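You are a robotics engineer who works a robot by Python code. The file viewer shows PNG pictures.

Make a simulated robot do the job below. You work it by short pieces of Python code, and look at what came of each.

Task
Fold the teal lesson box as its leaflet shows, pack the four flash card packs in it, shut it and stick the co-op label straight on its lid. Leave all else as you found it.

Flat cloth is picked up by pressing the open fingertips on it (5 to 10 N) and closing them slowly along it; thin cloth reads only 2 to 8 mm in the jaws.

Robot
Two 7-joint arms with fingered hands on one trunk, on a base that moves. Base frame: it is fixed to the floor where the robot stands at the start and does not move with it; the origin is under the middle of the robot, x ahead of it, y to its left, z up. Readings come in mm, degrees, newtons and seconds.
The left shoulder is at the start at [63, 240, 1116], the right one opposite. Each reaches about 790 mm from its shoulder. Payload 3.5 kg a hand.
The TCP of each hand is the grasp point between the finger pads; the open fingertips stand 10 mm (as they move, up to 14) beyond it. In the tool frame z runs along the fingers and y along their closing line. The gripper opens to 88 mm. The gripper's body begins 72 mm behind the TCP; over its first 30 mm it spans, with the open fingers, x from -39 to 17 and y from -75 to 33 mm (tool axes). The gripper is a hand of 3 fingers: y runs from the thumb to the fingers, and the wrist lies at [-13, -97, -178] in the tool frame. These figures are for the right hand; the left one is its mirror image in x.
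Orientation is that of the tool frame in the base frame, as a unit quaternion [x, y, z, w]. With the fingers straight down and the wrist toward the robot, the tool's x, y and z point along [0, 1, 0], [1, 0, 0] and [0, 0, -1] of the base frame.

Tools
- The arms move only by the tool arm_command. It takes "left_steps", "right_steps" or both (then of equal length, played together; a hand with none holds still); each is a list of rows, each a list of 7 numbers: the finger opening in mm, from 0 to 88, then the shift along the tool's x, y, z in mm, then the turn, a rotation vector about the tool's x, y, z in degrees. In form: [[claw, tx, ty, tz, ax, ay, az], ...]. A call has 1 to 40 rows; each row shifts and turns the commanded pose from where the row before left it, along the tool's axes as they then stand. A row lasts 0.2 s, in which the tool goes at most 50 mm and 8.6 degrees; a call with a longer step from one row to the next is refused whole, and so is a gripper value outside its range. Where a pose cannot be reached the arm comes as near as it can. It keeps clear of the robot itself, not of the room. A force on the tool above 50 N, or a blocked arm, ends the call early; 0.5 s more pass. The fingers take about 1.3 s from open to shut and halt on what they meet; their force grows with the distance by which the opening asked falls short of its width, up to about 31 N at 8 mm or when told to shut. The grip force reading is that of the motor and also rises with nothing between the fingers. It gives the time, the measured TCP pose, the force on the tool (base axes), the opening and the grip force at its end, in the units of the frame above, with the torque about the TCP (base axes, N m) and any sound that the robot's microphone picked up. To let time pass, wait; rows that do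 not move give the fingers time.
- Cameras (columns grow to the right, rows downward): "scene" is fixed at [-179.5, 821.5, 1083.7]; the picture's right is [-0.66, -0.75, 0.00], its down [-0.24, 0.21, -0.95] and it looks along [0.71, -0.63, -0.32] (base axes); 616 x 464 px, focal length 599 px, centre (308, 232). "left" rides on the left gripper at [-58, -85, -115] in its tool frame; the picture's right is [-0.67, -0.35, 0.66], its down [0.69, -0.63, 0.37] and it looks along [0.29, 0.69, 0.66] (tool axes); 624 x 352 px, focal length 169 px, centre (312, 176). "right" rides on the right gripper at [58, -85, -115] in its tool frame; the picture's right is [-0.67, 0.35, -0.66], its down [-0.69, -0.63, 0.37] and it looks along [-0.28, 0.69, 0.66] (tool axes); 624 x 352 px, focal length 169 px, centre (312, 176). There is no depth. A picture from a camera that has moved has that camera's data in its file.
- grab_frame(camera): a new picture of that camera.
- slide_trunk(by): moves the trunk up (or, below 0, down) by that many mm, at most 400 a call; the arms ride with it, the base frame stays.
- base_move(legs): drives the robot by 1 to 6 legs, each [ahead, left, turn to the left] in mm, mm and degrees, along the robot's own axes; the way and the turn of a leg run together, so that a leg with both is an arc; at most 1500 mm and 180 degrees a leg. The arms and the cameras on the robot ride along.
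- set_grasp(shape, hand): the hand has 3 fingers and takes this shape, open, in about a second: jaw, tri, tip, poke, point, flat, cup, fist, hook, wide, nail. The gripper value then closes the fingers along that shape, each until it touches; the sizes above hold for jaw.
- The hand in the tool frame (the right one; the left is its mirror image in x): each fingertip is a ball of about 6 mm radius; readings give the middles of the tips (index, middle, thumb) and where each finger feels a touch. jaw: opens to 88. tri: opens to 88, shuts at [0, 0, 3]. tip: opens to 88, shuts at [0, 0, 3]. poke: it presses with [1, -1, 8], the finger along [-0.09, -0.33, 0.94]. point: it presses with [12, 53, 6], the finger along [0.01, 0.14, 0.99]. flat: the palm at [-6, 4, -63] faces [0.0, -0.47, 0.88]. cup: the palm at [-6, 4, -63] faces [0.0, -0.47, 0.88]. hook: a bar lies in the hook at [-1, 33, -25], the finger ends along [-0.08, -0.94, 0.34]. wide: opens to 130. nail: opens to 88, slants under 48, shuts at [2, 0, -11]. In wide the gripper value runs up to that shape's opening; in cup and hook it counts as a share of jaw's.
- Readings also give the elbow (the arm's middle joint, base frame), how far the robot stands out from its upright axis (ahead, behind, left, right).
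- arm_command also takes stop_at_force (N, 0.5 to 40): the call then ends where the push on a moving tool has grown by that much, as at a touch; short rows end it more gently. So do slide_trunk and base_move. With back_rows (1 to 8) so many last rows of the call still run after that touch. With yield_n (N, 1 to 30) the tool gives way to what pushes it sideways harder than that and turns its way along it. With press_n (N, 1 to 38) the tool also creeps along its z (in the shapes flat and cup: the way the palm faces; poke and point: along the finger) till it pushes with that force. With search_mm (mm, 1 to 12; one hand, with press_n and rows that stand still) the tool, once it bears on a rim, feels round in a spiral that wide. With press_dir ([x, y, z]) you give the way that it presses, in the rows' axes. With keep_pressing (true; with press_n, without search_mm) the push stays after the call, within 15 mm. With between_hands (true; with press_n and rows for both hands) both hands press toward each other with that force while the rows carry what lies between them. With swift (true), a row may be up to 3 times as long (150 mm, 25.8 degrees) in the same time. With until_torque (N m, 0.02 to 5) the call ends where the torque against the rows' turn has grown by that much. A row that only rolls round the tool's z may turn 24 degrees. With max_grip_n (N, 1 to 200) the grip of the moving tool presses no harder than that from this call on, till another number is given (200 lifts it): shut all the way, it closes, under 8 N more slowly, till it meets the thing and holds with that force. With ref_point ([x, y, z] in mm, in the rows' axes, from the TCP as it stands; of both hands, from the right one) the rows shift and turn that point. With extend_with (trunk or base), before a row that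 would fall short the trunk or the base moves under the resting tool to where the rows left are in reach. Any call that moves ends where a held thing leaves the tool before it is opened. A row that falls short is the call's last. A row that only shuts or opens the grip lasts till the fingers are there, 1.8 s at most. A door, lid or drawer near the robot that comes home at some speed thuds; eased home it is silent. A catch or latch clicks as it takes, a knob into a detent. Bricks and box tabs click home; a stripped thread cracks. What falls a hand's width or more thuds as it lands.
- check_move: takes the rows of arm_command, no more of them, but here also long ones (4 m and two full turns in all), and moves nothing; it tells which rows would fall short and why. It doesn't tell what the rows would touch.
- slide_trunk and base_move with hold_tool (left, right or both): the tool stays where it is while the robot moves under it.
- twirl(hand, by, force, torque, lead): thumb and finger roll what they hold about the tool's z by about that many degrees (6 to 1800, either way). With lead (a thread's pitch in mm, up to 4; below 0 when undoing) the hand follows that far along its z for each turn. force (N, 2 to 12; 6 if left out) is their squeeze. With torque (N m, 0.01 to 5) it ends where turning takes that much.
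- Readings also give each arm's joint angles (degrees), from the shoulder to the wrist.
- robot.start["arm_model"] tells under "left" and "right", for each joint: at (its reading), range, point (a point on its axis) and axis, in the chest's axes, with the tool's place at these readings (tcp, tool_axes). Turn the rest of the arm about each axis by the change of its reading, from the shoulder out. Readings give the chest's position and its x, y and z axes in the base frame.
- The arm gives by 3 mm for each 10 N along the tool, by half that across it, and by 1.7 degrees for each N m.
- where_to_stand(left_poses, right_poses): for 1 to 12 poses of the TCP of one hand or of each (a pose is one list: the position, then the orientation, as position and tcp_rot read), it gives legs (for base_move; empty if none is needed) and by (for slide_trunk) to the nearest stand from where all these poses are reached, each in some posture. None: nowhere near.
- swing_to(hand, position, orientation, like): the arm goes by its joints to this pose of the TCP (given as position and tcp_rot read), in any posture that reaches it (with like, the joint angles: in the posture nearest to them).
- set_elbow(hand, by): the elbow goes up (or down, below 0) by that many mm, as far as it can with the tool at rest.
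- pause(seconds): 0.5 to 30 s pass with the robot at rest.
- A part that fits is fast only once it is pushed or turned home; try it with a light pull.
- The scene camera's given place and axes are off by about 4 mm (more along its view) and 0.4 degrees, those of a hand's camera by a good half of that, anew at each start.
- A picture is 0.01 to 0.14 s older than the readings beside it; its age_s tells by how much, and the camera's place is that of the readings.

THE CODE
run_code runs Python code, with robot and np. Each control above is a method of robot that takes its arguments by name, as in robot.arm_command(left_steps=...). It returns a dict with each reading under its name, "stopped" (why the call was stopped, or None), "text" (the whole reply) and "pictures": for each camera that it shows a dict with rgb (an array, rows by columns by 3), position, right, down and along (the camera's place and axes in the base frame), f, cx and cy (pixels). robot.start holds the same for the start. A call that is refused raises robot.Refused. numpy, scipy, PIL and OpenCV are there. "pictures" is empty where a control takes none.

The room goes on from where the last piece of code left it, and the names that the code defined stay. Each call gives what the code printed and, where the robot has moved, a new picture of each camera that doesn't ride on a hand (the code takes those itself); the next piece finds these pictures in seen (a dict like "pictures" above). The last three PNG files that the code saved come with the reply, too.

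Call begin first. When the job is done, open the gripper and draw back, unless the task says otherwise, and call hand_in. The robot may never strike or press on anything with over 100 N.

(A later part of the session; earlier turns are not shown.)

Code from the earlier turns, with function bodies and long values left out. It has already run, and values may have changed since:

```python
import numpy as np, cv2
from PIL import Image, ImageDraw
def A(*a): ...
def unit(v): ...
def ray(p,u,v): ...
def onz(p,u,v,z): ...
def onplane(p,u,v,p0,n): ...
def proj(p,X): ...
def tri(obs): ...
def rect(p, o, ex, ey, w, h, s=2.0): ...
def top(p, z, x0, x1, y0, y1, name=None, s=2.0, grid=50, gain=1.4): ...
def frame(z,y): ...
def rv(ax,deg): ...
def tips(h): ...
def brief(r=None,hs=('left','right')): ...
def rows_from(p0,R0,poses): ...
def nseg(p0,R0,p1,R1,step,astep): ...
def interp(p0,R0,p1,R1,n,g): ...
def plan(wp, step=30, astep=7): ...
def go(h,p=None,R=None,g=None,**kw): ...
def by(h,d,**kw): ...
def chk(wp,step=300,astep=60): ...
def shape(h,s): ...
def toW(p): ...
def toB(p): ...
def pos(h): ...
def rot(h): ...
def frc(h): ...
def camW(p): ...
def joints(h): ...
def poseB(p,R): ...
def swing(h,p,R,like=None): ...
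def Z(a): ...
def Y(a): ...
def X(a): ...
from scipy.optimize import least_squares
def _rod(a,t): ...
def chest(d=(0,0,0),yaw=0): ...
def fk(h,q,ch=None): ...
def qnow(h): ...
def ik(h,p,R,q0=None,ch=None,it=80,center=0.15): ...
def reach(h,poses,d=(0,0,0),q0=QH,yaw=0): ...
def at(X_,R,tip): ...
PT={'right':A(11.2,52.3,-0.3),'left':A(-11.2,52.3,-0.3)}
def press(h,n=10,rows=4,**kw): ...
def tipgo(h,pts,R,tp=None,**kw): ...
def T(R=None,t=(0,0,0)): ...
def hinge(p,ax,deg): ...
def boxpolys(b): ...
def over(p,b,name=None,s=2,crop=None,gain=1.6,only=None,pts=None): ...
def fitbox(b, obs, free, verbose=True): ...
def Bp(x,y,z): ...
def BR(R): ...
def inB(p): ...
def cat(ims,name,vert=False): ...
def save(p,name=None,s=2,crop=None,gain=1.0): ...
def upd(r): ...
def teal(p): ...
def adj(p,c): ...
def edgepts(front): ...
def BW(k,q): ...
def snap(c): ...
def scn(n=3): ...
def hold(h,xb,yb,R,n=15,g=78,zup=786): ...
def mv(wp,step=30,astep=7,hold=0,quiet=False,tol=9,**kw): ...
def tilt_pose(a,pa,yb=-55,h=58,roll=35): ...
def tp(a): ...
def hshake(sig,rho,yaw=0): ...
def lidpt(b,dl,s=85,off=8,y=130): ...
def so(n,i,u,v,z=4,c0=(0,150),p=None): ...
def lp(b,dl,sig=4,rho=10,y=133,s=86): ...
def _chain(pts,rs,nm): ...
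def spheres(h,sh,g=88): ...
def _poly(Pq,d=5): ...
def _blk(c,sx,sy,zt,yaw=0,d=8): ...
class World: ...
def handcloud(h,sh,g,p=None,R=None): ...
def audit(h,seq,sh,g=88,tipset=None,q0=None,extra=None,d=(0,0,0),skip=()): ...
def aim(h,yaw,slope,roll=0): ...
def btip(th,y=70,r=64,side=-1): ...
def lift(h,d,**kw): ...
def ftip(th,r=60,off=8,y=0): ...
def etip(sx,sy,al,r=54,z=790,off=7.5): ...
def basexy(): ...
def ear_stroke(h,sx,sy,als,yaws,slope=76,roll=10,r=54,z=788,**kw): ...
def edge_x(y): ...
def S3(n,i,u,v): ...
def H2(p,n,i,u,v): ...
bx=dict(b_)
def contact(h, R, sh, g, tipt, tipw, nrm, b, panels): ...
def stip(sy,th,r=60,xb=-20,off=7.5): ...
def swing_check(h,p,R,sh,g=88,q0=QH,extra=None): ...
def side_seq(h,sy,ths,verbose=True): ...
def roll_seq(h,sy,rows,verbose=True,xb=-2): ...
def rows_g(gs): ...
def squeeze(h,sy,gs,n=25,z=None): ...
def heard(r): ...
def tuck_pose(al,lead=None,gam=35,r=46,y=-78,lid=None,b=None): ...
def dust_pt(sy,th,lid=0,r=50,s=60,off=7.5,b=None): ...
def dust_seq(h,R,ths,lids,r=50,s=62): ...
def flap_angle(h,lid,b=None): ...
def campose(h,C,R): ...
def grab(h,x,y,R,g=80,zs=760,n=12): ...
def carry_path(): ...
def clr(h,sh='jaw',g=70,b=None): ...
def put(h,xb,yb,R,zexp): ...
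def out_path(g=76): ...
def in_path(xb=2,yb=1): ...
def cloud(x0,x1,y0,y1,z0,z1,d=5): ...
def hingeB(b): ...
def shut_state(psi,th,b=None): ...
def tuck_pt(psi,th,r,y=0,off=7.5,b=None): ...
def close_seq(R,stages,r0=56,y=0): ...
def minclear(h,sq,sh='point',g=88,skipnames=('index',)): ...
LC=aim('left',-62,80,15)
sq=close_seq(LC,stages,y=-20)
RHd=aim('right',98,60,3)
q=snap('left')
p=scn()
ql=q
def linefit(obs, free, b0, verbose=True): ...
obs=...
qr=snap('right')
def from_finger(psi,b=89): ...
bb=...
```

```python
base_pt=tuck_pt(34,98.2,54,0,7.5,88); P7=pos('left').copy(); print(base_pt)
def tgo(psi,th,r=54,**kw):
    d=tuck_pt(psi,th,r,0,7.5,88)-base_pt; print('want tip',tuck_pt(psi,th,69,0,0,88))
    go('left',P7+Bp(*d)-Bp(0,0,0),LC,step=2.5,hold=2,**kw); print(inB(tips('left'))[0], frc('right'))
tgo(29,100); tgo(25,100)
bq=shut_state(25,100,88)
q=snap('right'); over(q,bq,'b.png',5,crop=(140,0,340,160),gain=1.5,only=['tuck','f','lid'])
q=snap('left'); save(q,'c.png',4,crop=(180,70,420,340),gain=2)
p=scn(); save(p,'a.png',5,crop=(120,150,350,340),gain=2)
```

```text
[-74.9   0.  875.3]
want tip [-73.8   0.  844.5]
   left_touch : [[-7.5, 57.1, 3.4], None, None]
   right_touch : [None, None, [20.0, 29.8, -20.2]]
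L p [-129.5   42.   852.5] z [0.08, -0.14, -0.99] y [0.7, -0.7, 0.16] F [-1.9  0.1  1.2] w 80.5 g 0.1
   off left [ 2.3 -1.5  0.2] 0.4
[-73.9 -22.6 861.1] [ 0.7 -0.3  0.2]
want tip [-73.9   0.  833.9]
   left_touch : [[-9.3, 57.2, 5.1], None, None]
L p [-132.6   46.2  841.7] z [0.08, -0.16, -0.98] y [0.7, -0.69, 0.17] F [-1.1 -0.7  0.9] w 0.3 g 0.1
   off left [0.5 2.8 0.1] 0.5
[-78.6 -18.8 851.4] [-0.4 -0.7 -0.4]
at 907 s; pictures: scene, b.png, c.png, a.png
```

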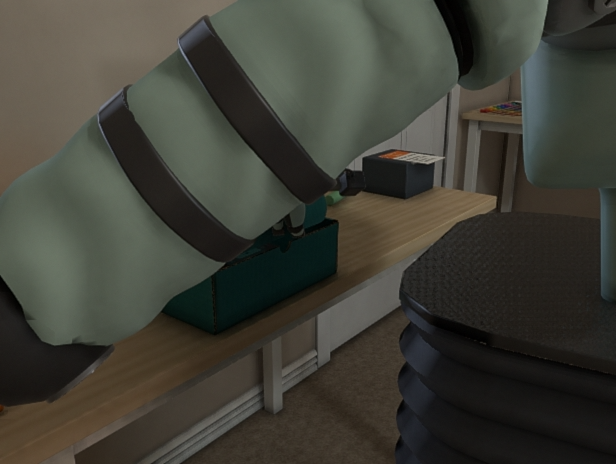

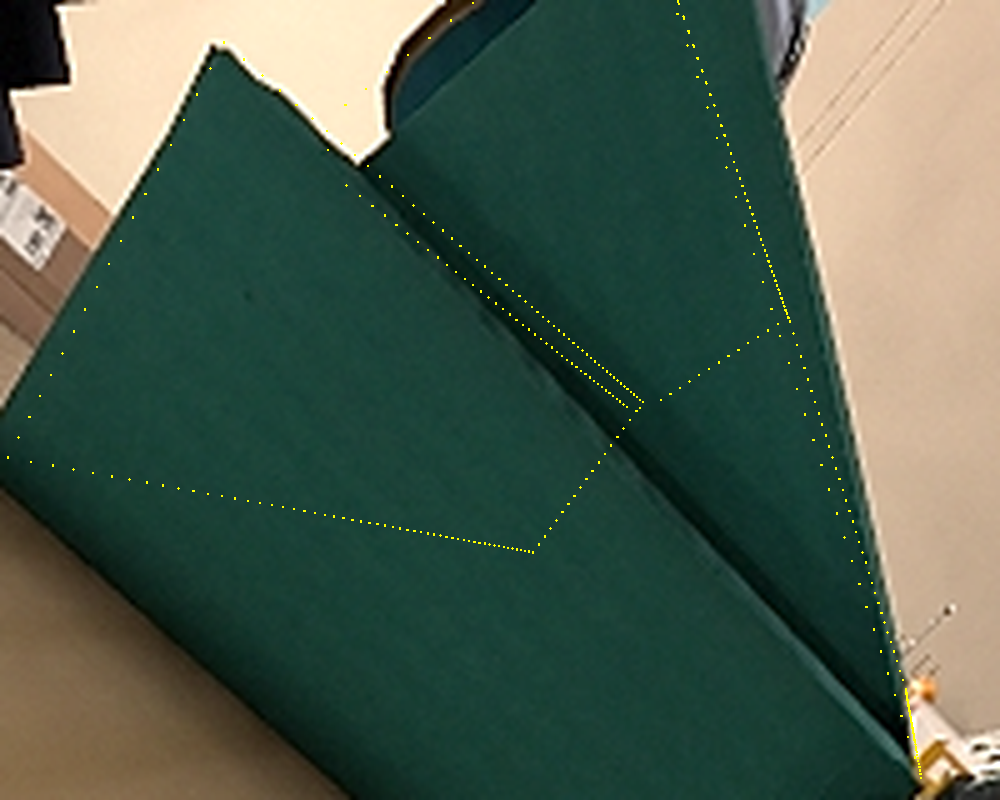

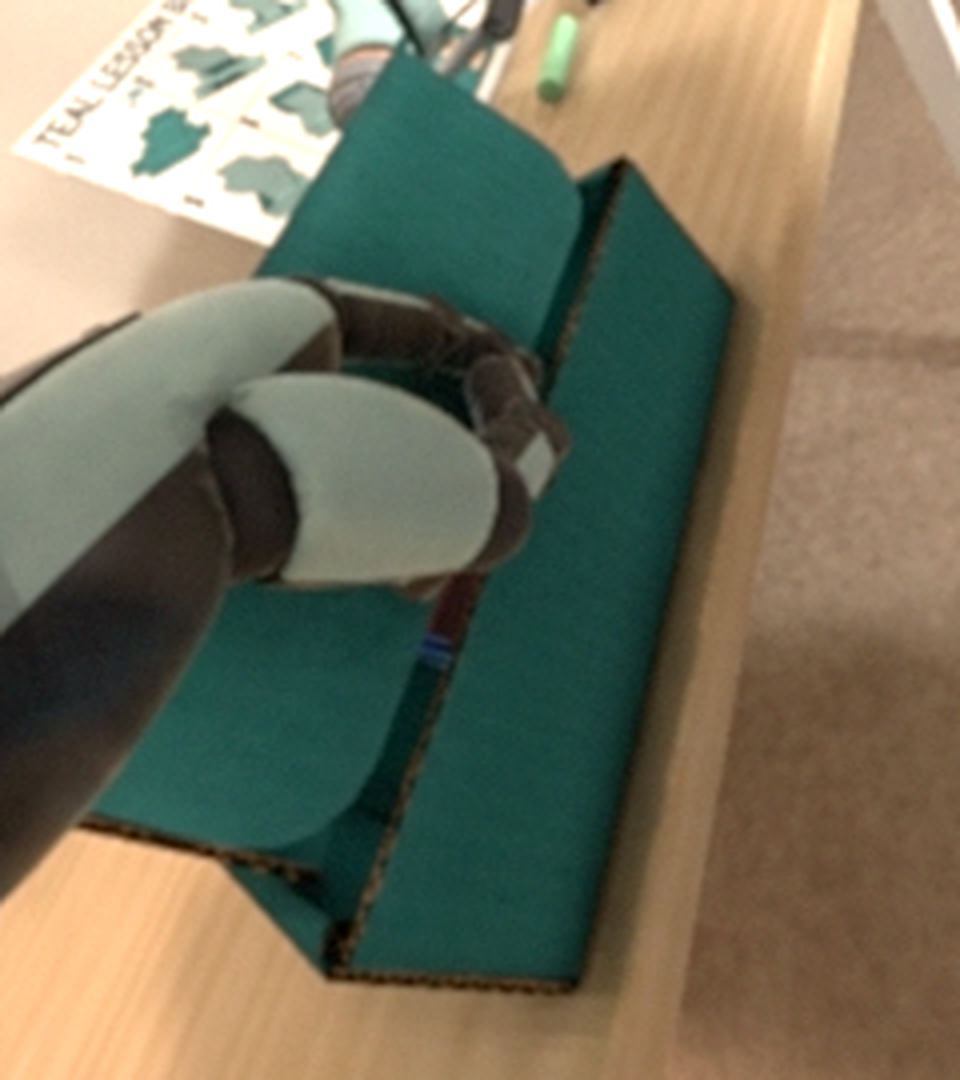

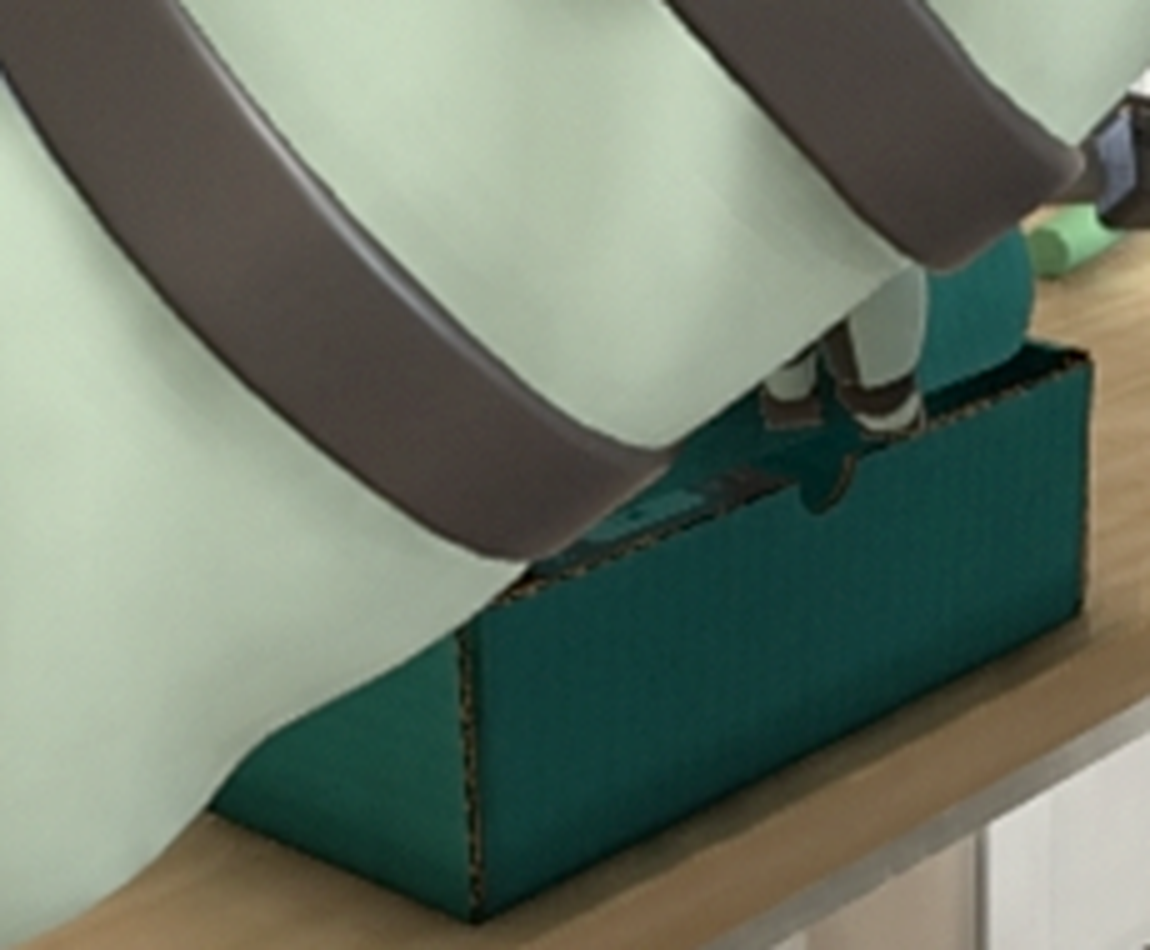

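```python
def lid_pt(psi,s=100,y=-80,off=7.5,b=88):
    a=np.radians(psi); return Bp(*(hingeB(b)+s*A(-np.cos(a),0,np.sin(a))+off*A(np.sin(a),0,np.cos(a))+A(0,y,0)))
RH2=aim('right',92,62,0)
wp=[(at(Bp(92,-89,862),RHd,PT['right']),RHd,None),(at(Bp(45,-85,905),RH2,PT['right']),RH2,None),(at(lid_pt(29,off=22),RH2,PT['right']),RH2,None)]
print(minclear('right',[(w_[0],w_[1],shut_state(30,100,88)) for w_ in wp]+[(at(lid_pt(a),RH2,PT['right']),RH2,shut_state(a,98,88)) for a in (29,15,0)]))
mv({'right':[(w_[0],w_[1],88) for w_ in wp]},step=35,quiet=True)
go('right',at(lid_pt(27.5),RH2,PT['right']),RH2,step=5,hold=1); print(inB(tips('right'))[0],inB(tips('left'))[0])
q=snap('right'); over(q,shut_state(27.5,100,88),'b.png',3,crop=(40,0,400,260),gain=1.5,only=['tuck','f','lid'])
q=snap('left'); save(q,'c.png',4,crop=(180,70,420,340),gain=2)
p=scn(); save(p,'a.png',5,crop=(120,150,350,340),gain=2)
```

```text
['25t/20', '40t/34', '18t/12', '7t/0', '8t/0', '0m/0']
   left_touch : [[-9.8, 58.2, 3.6], None, None]
R p [ -18.4 -101.6  866.4] z [-0.03, 0.47, -0.88] y [-0.06, 0.88, 0.47] F [0.3 0.1 0.6] w 80.6 g 0.1
[ -8.9 -78.2 895. ] [-78.2 -20.8 850.9]
at 910 s; pictures: scene, b.png, c.png, a.png
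```

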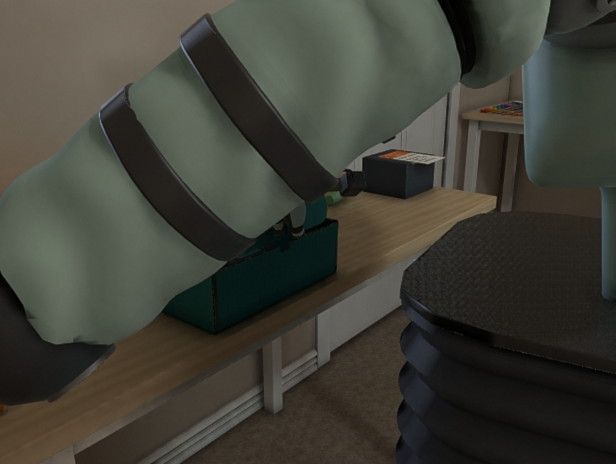

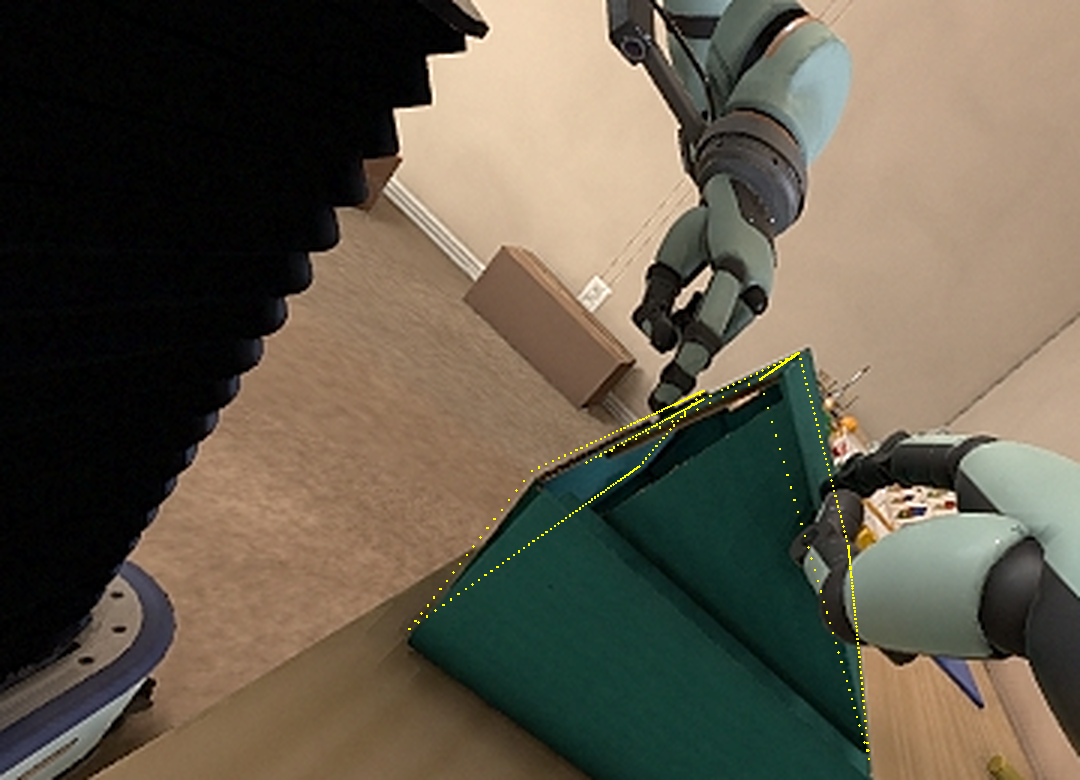

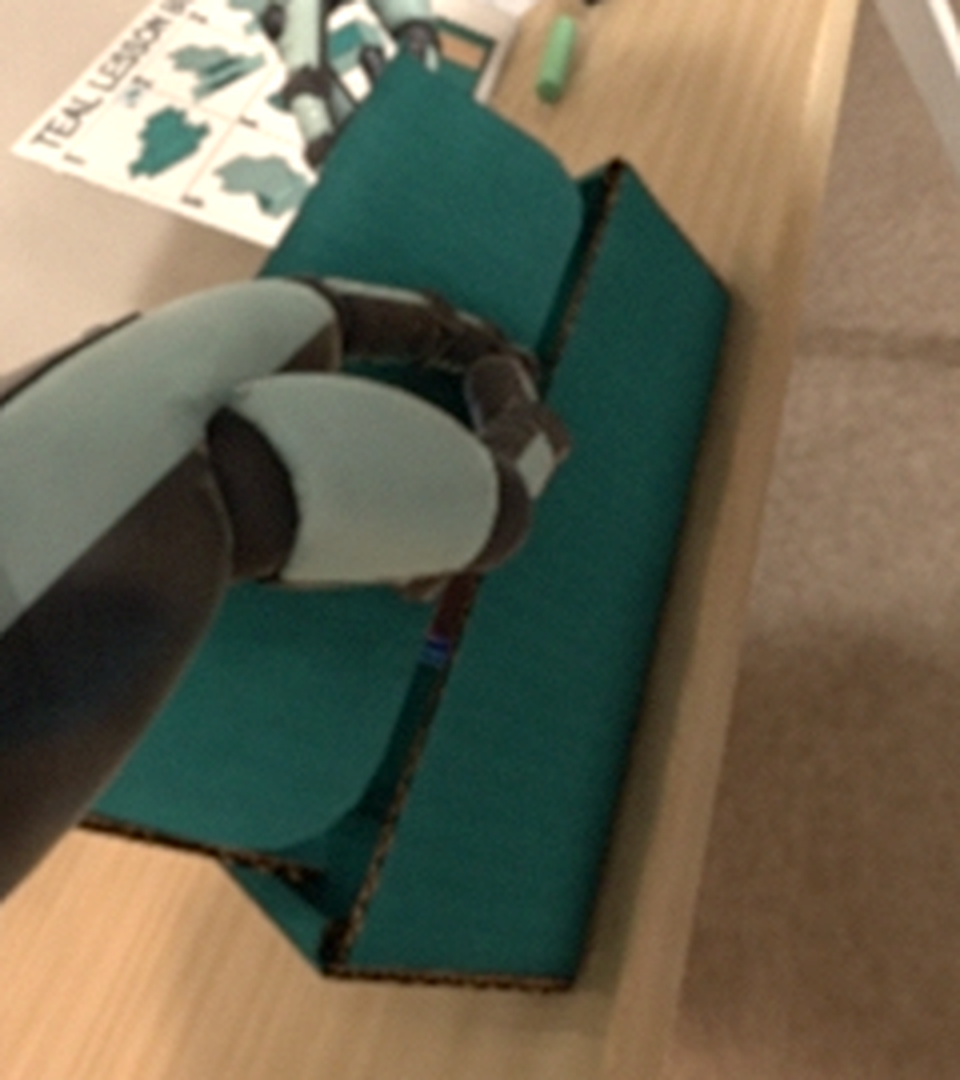

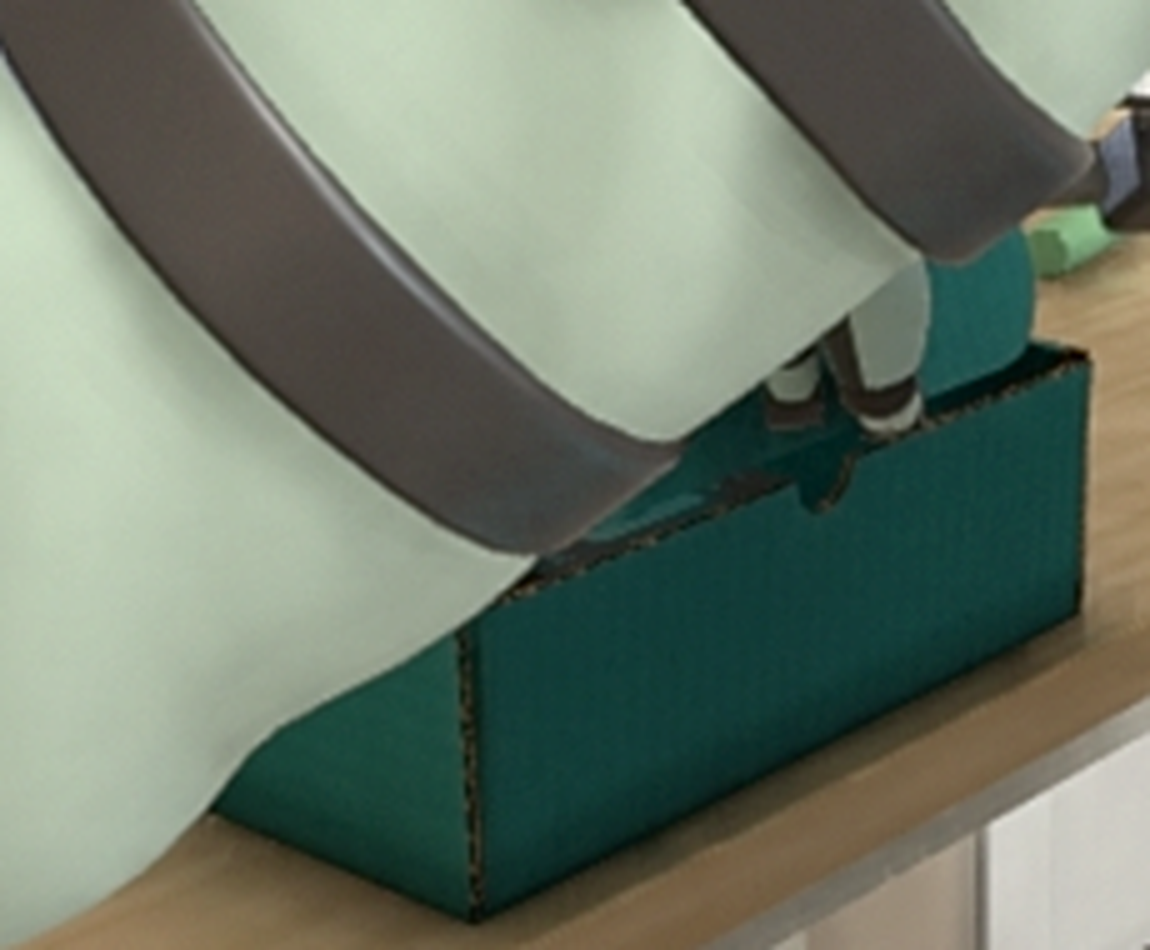

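```python
qr=snap('right'); print(inB(A(qr['position'])))
save(qr,'a.png',10,crop=(200,105,320,185),gain=2.2)
over(qr,shut_state(27.5,100,88),'b.png',10,crop=(200,105,320,185),gain=2.2,only=['tuck','f','lid','sr'])
```

```text
[ -49.5 -257.7  929.2]
at 910 s; pictures: a.png, b.png
```

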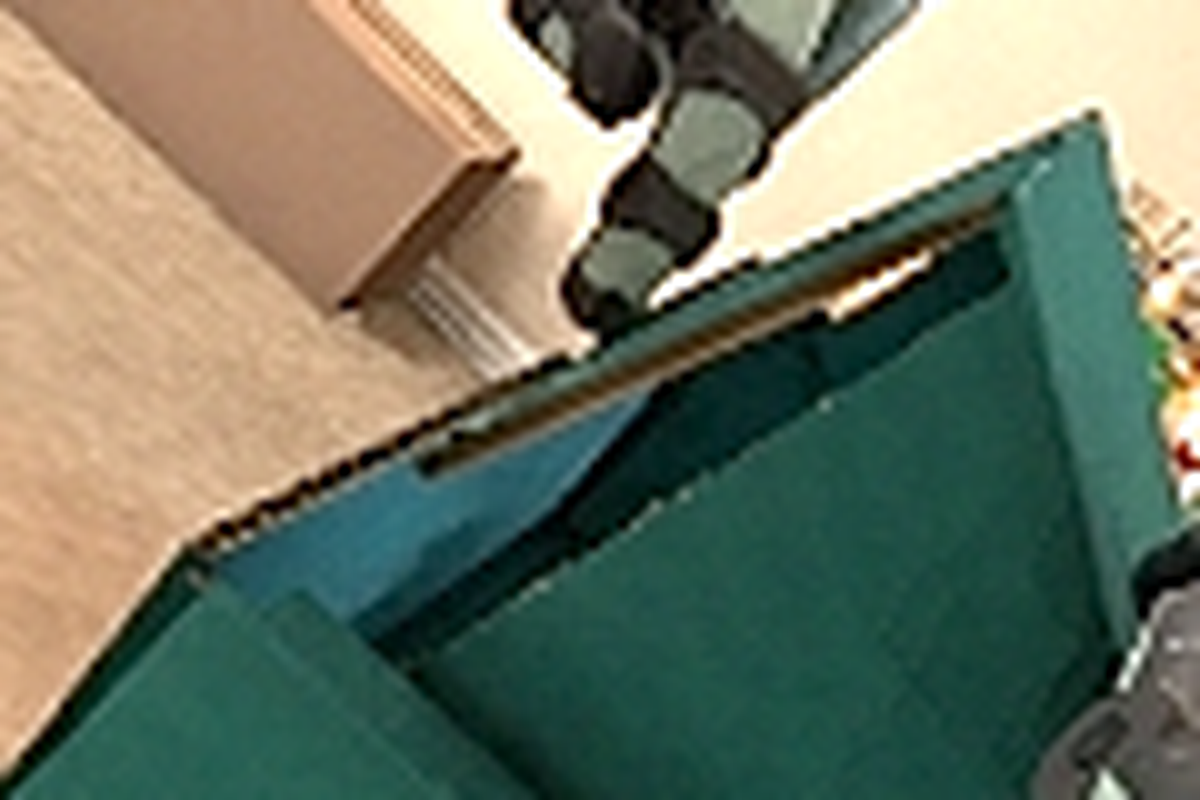

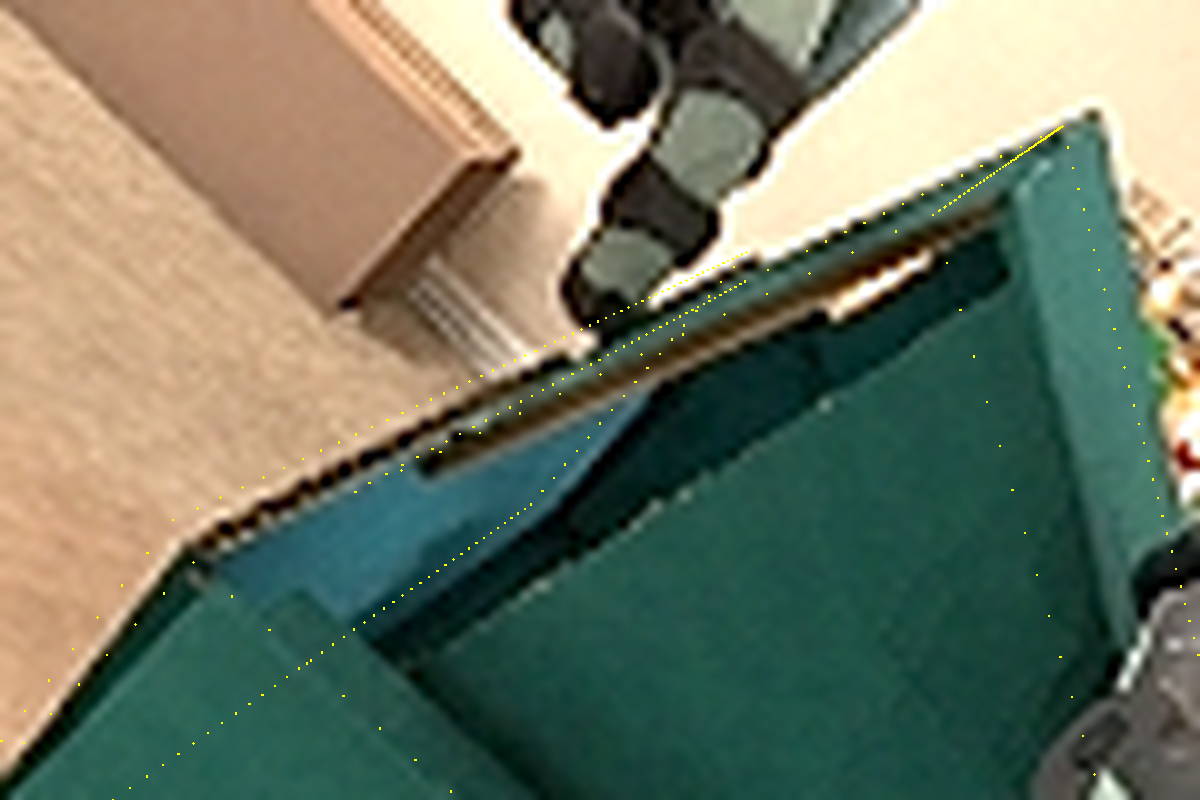

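```python
bx['x']+=2
for a in (25,21):
    go('right',at(lid_pt(a),RH2,PT['right']),RH2,step=2.5,hold=2,stop_at_force=7); print(inB(tips('right'))[0],frc('left'))
q=snap('right'); save(q,'b.png',8,crop=(190,100,330,200),gain=2.2)
q=snap('left'); save(q,'c.png',4,crop=(180,70,420,340),gain=2)
p=scn(); save(p,'a.png',5,crop=(120,150,350,340),gain=2)
```

```text
left_touch : [[-8.7, 58.6, 4.4], None, None]
   right_touch : [[13.9, 53.2, 3.0], None, None]
R p [ -16.8 -102.7  863.1] z [-0.03, 0.47, -0.88] y [-0.06, 0.88, 0.47] F [0.3 1.3 2.6] w 0.0 g 0.2
[ -9.6 -79.5 889.2] [-0.9 -0.5  0.3]
   right_touch : [[13.0, 50.8, 3.0], None, None]
R p [ -20.8 -103.   857.6] z [-0.03, 0.47, -0.88] y [-0.06, 0.88, 0.47] F [2.5 1.1 3. ] w 80.5 g 0.0
[-12.3 -79.7 881.8] [-0.1 -0.3  0.3]
at 913 s; pictures: scene, b.png, c.png, a.png
```

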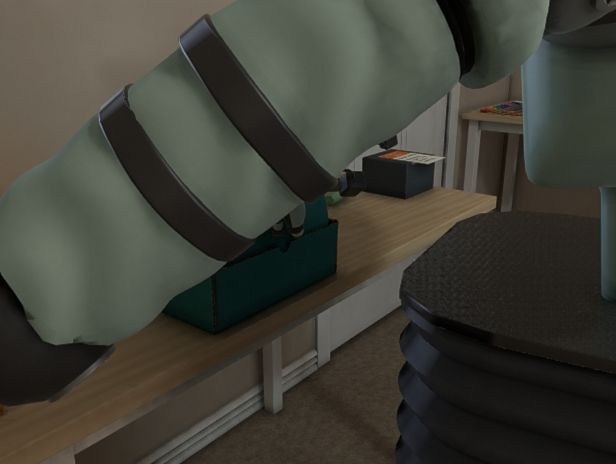

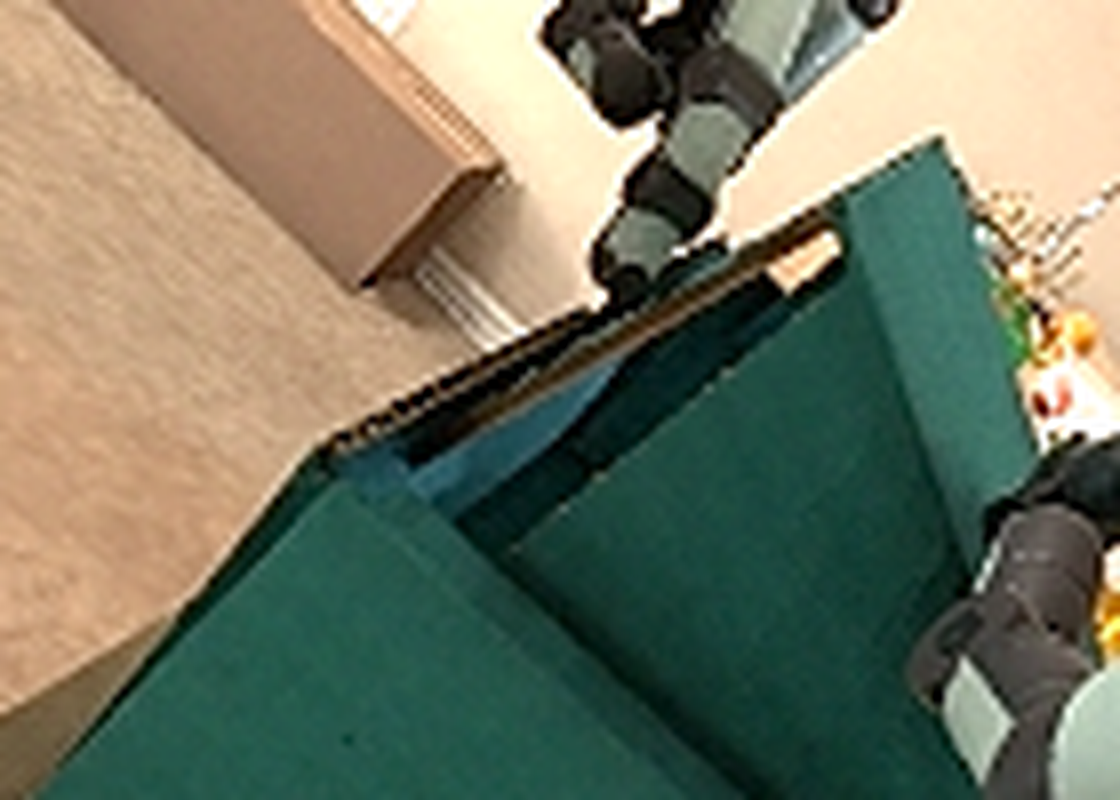

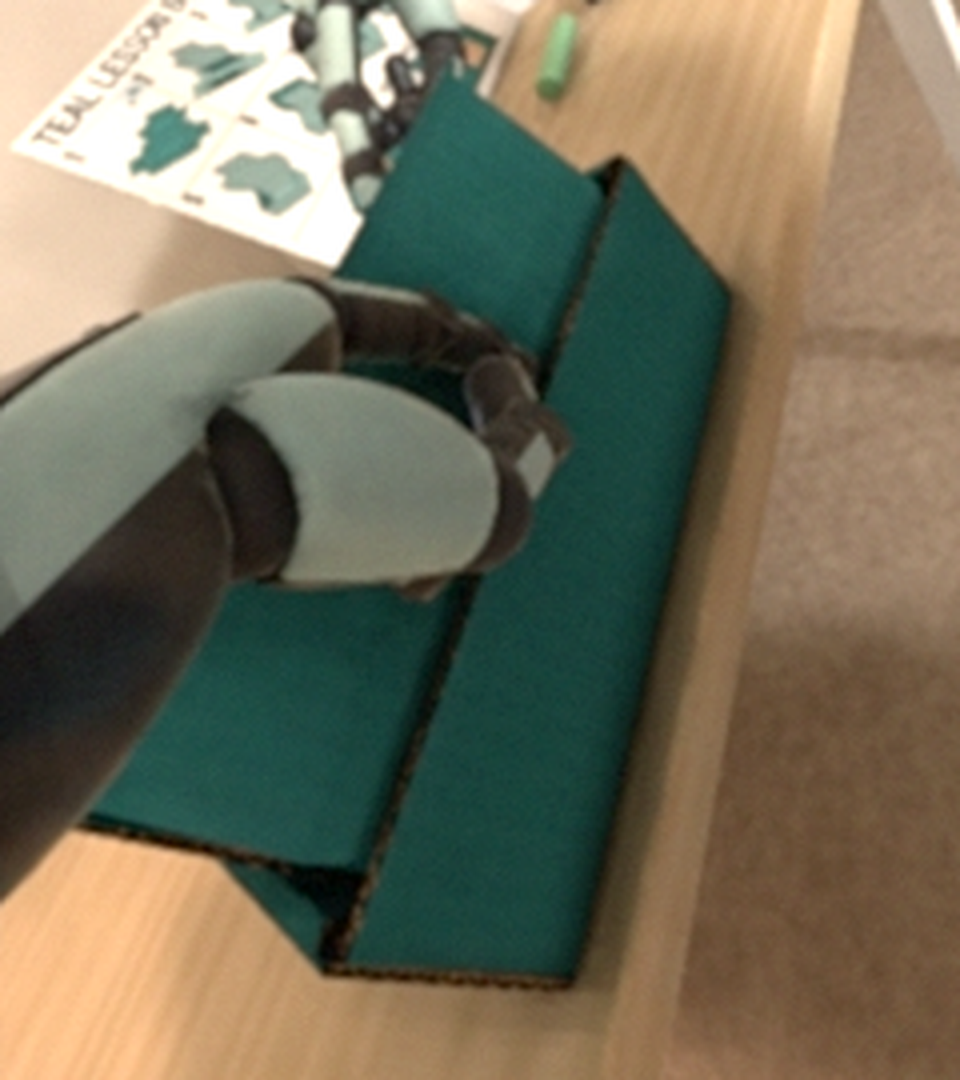

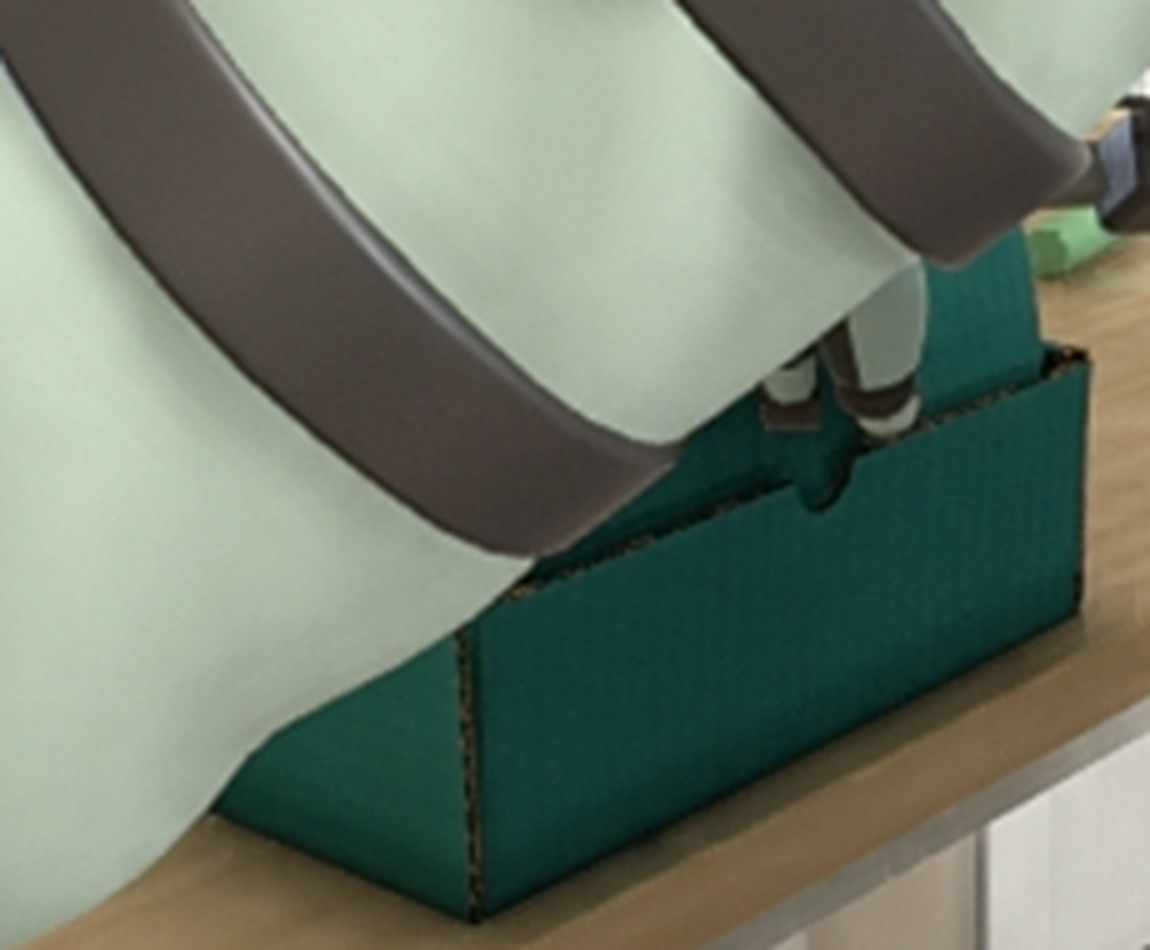

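```python
go('left',pos('left')+A(-12,10,15),LC,step=8,quiet=True)
go('left',A(-90,250,950),LC,quiet=True)
for a in (15,9,4,1):
    r=go('right',at(lid_pt(a,s=99),RH2,PT['right']),RH2,step=3,hold=2,stop_at_force=7); print(inB(tips('right'))[0]); heard(r)
upd(robot.set_elbow(hand='left',by=200))
q=snap('right'); save(q,'b.png',4,crop=(120,40,400,260),gain=2)
p=scn(); save(p,'a.png',5,crop=(120,150,350,340),gain=2)
```

```text
right_touch : [[13.2, 51.9, 2.5], None, None]
R p [ -24.8 -103.1  845.4] z [-0.04, 0.47, -0.88] y [-0.06, 0.88, 0.47] F [-0.7  0.7  3.2] w 80.5 g 0.0
[-18.8 -79.4 871.2]
   right_touch : [[12.3, 50.0, 4.2], None, None]
R p [ -27.1 -101.4  836.1] z [-0.04, 0.47, -0.88] y [-0.07, 0.88, 0.47] F [0.9 0.3 1.9] w 80.5 g 0.0
[-20.2 -78.1 860.1]
   right_touch : [[11.2, 51.5, 3.7], None, None]
R p [ -28.4 -103.1  826.7] z [-0.03, 0.47, -0.88] y [-0.06, 0.88, 0.47] F [0.6 0.1 1.4] w 80.5 g 0.1
[-20.3 -79.5 851.9]
   right_touch : [[11.4, 49.9, 3.8], None, None]
R p [ -31.5 -103.7  824.7] z [-0.02, 0.47, -0.88] y [-0.06, 0.88, 0.47] F [ 1.5 -0.5  1.2] w 80.5 g 0.1
   off right [-2.  -0.8  1.8] 0.7
[-24.4 -80.9 848.9]
at 924 s; pictures: scene, b.png, a.png
```

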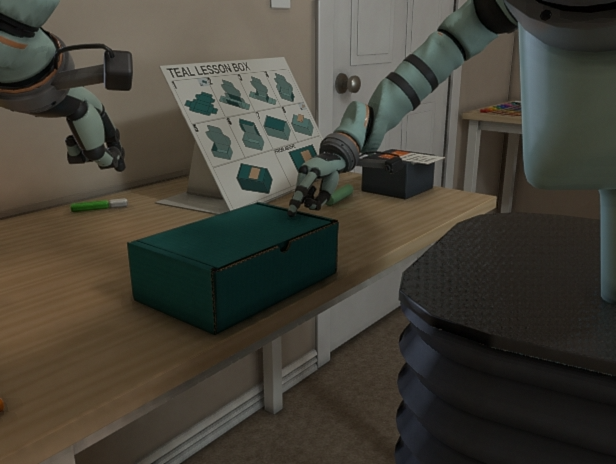

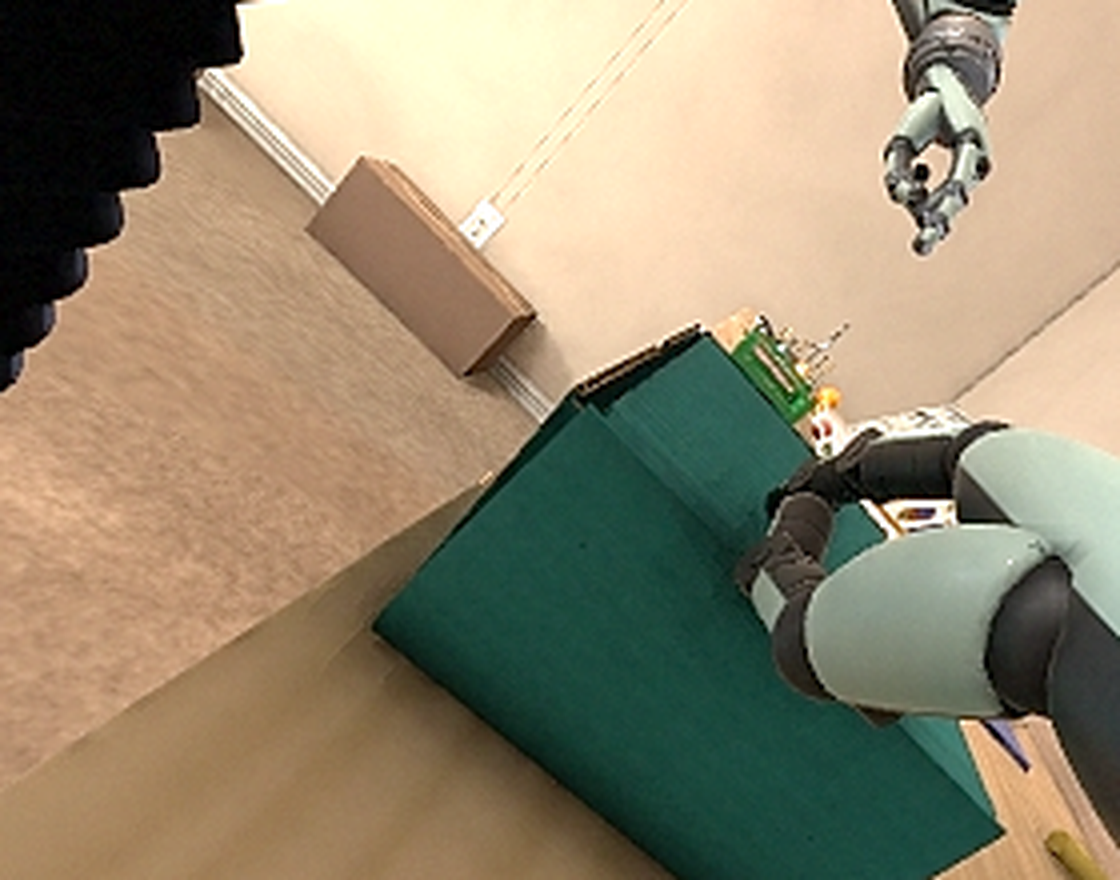

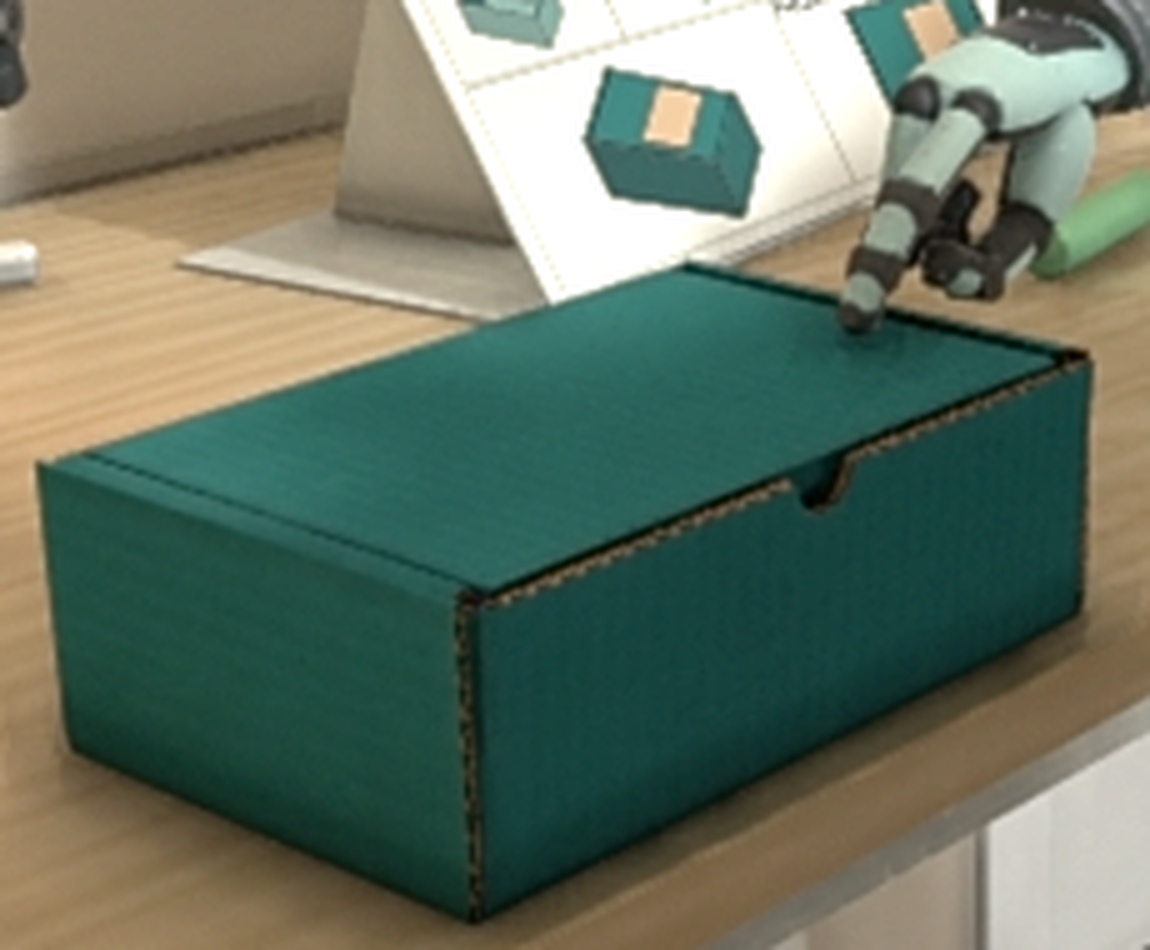

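```python
r=go('right',at(lid_pt(-3,s=99),RH2,PT['right']),RH2,step=1.5,hold=2,stop_at_force=5); print(inB(tips('right'))[0]); heard(r); print(r['text'][:600])
p1_=scn()
go('right',pos('right')+A(0,-5,30),RH2,step=6,hold=1)
p2_=scn(); r=upd(robot.pause(seconds=8)); p3_=scn()
ims=[save(p,None,4,crop=(120,190,350,290),gain=2) for p in (p1_,p2_,p3_)]
Image.fromarray(np.vstack([np.array(i) for i in ims])).save('a.png')
q=snap('right'); save(q,'b.png',4,crop=(120,40,400,260),gain=2)
```

```text
right_touch : [[11.4, 51.5, 4.1], None, None]
R p [ -27.9 -103.4  815.6] z [-0.04, 0.47, -0.88] y [-0.06, 0.88, 0.47] F [-0.5 -1.2  2. ] w 0.0 g 0.0
[-21.2 -80.5 840.7]
time_s: 925.7
left_position: [342.2, 613.2, 950.4]
left_tcp_rot: [0.892, 0.444, 0.017, 0.085]
left_force: [0.3, 0.5, 0.7]
left_mean force: [0.28, 0.36, -0.17]
left_moment: [0.05, 0.04, 0.02]
left_gripper_width: 80.7
left_grasp_force: 0.0
left_shape: point
left_fingertips: [[-12.1, 52.2, -0.2], [7.4, -6.0, -48.1], [-15.8, 25.7, -23.5]]
left_joint angles: [122.4, 78.4, -134.7, 123.1, 139.2, -5.5, -37.3]
left_elbow: [54.4, 809.2, 1288.8]
right_position: [450.4, 270.8, 815.6]
right_tcp_rot: [-0.101, 0.965, 0.242, -0.026]
right_force: [-0.3, -1.3, 2.0]
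right_mean force: [0.17, -0.57, 1.5]
right_mom
R p [ -29.8 -108.6  848.4] z [-0.04, 0.47, -0.88] y [-0.06, 0.88, 0.47] F [-0.8  0.3 -0.6] w 0.0 g 0.1
   off right [-1.9 -0.2  2.8] 0.1
at 935 s; pictures: scene, a.png, b.png
```

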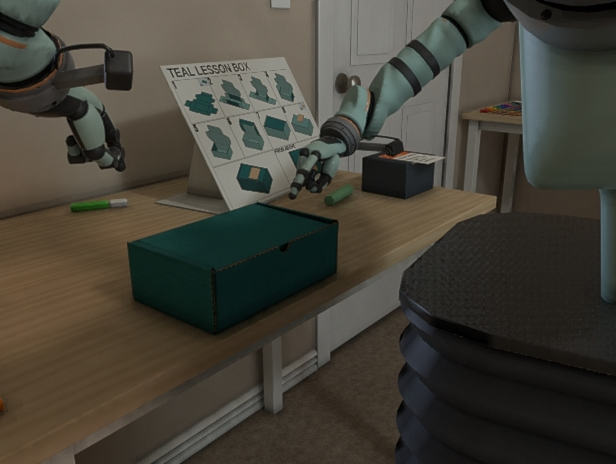

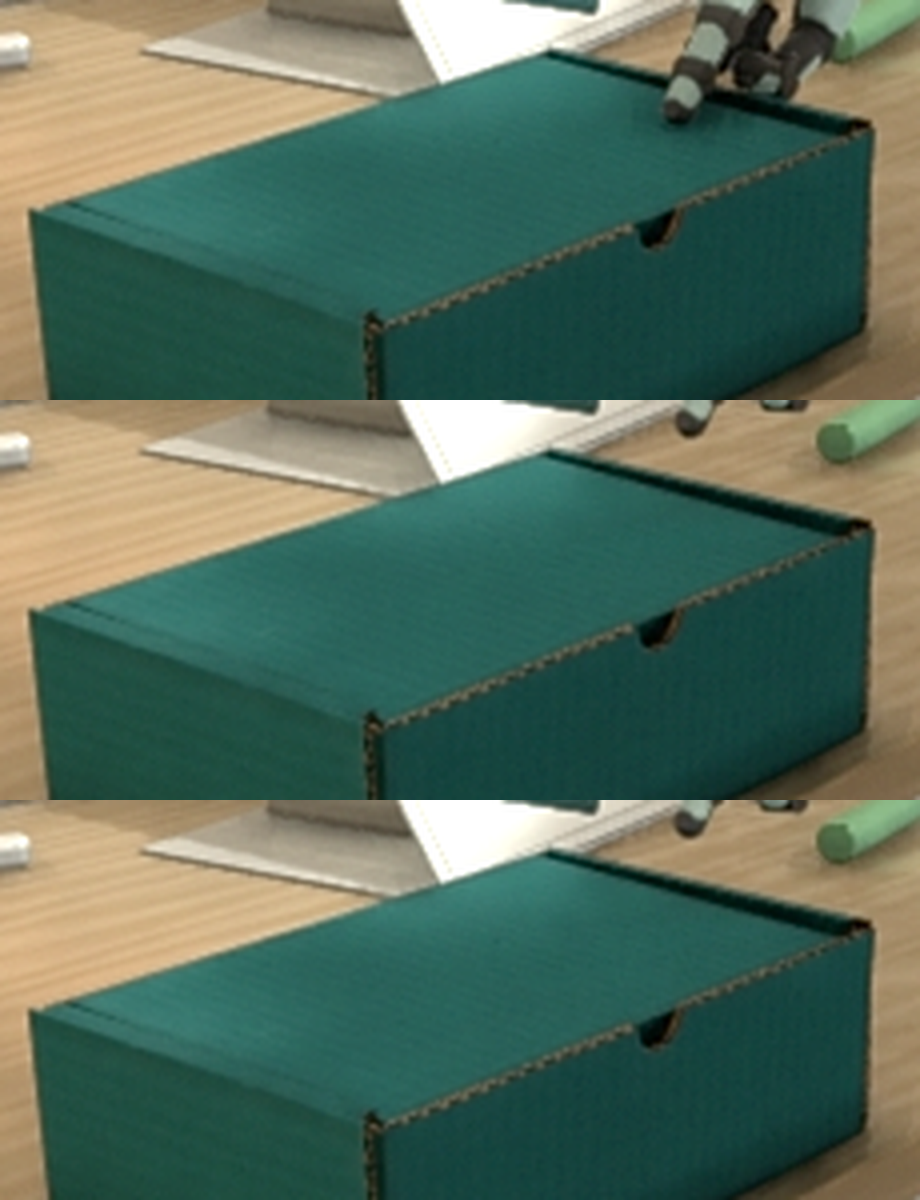

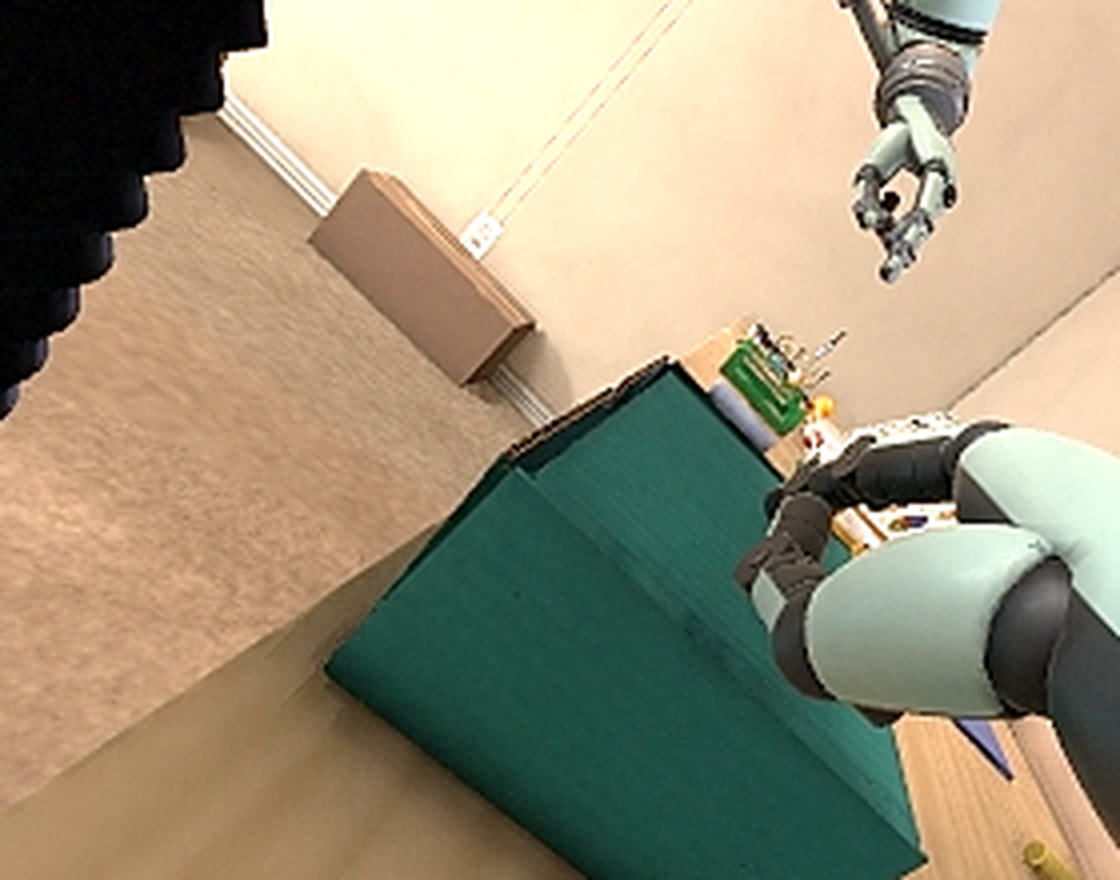

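```python
bx.update(b=88,lid=94,tuck=88)
go('right',A(-10,-180,930),aim('right',70,70,0),quiet=True); shape('right','jaw')
Rv=aim('right',-15,50,0); pv=campose('right',[40,-370,1010],Rv); print(pv)
audit('right',[(pv,Rv,bx)],'jaw',88,q0=qnow('right')); chk({'right':[(A(60,-330,960),aim('right',25,60,0)),(pv,Rv)]})
```

```text
[ 162.4 -457.8  976.5]
[ 162 -458  977] q [ 56  99 -77 100 155  45 -66] err 0 0 elbz 1198 (103.0, 'thumb', 'label block')
every row is in reach
right fingertips at the last pose, as now bent (base frame): [[728.0, -56.0, 1010.0], [727.0, -71.0, 1009.0], [650.0, -54.0, 947.0]]
at 938 s; pictures: scene
```

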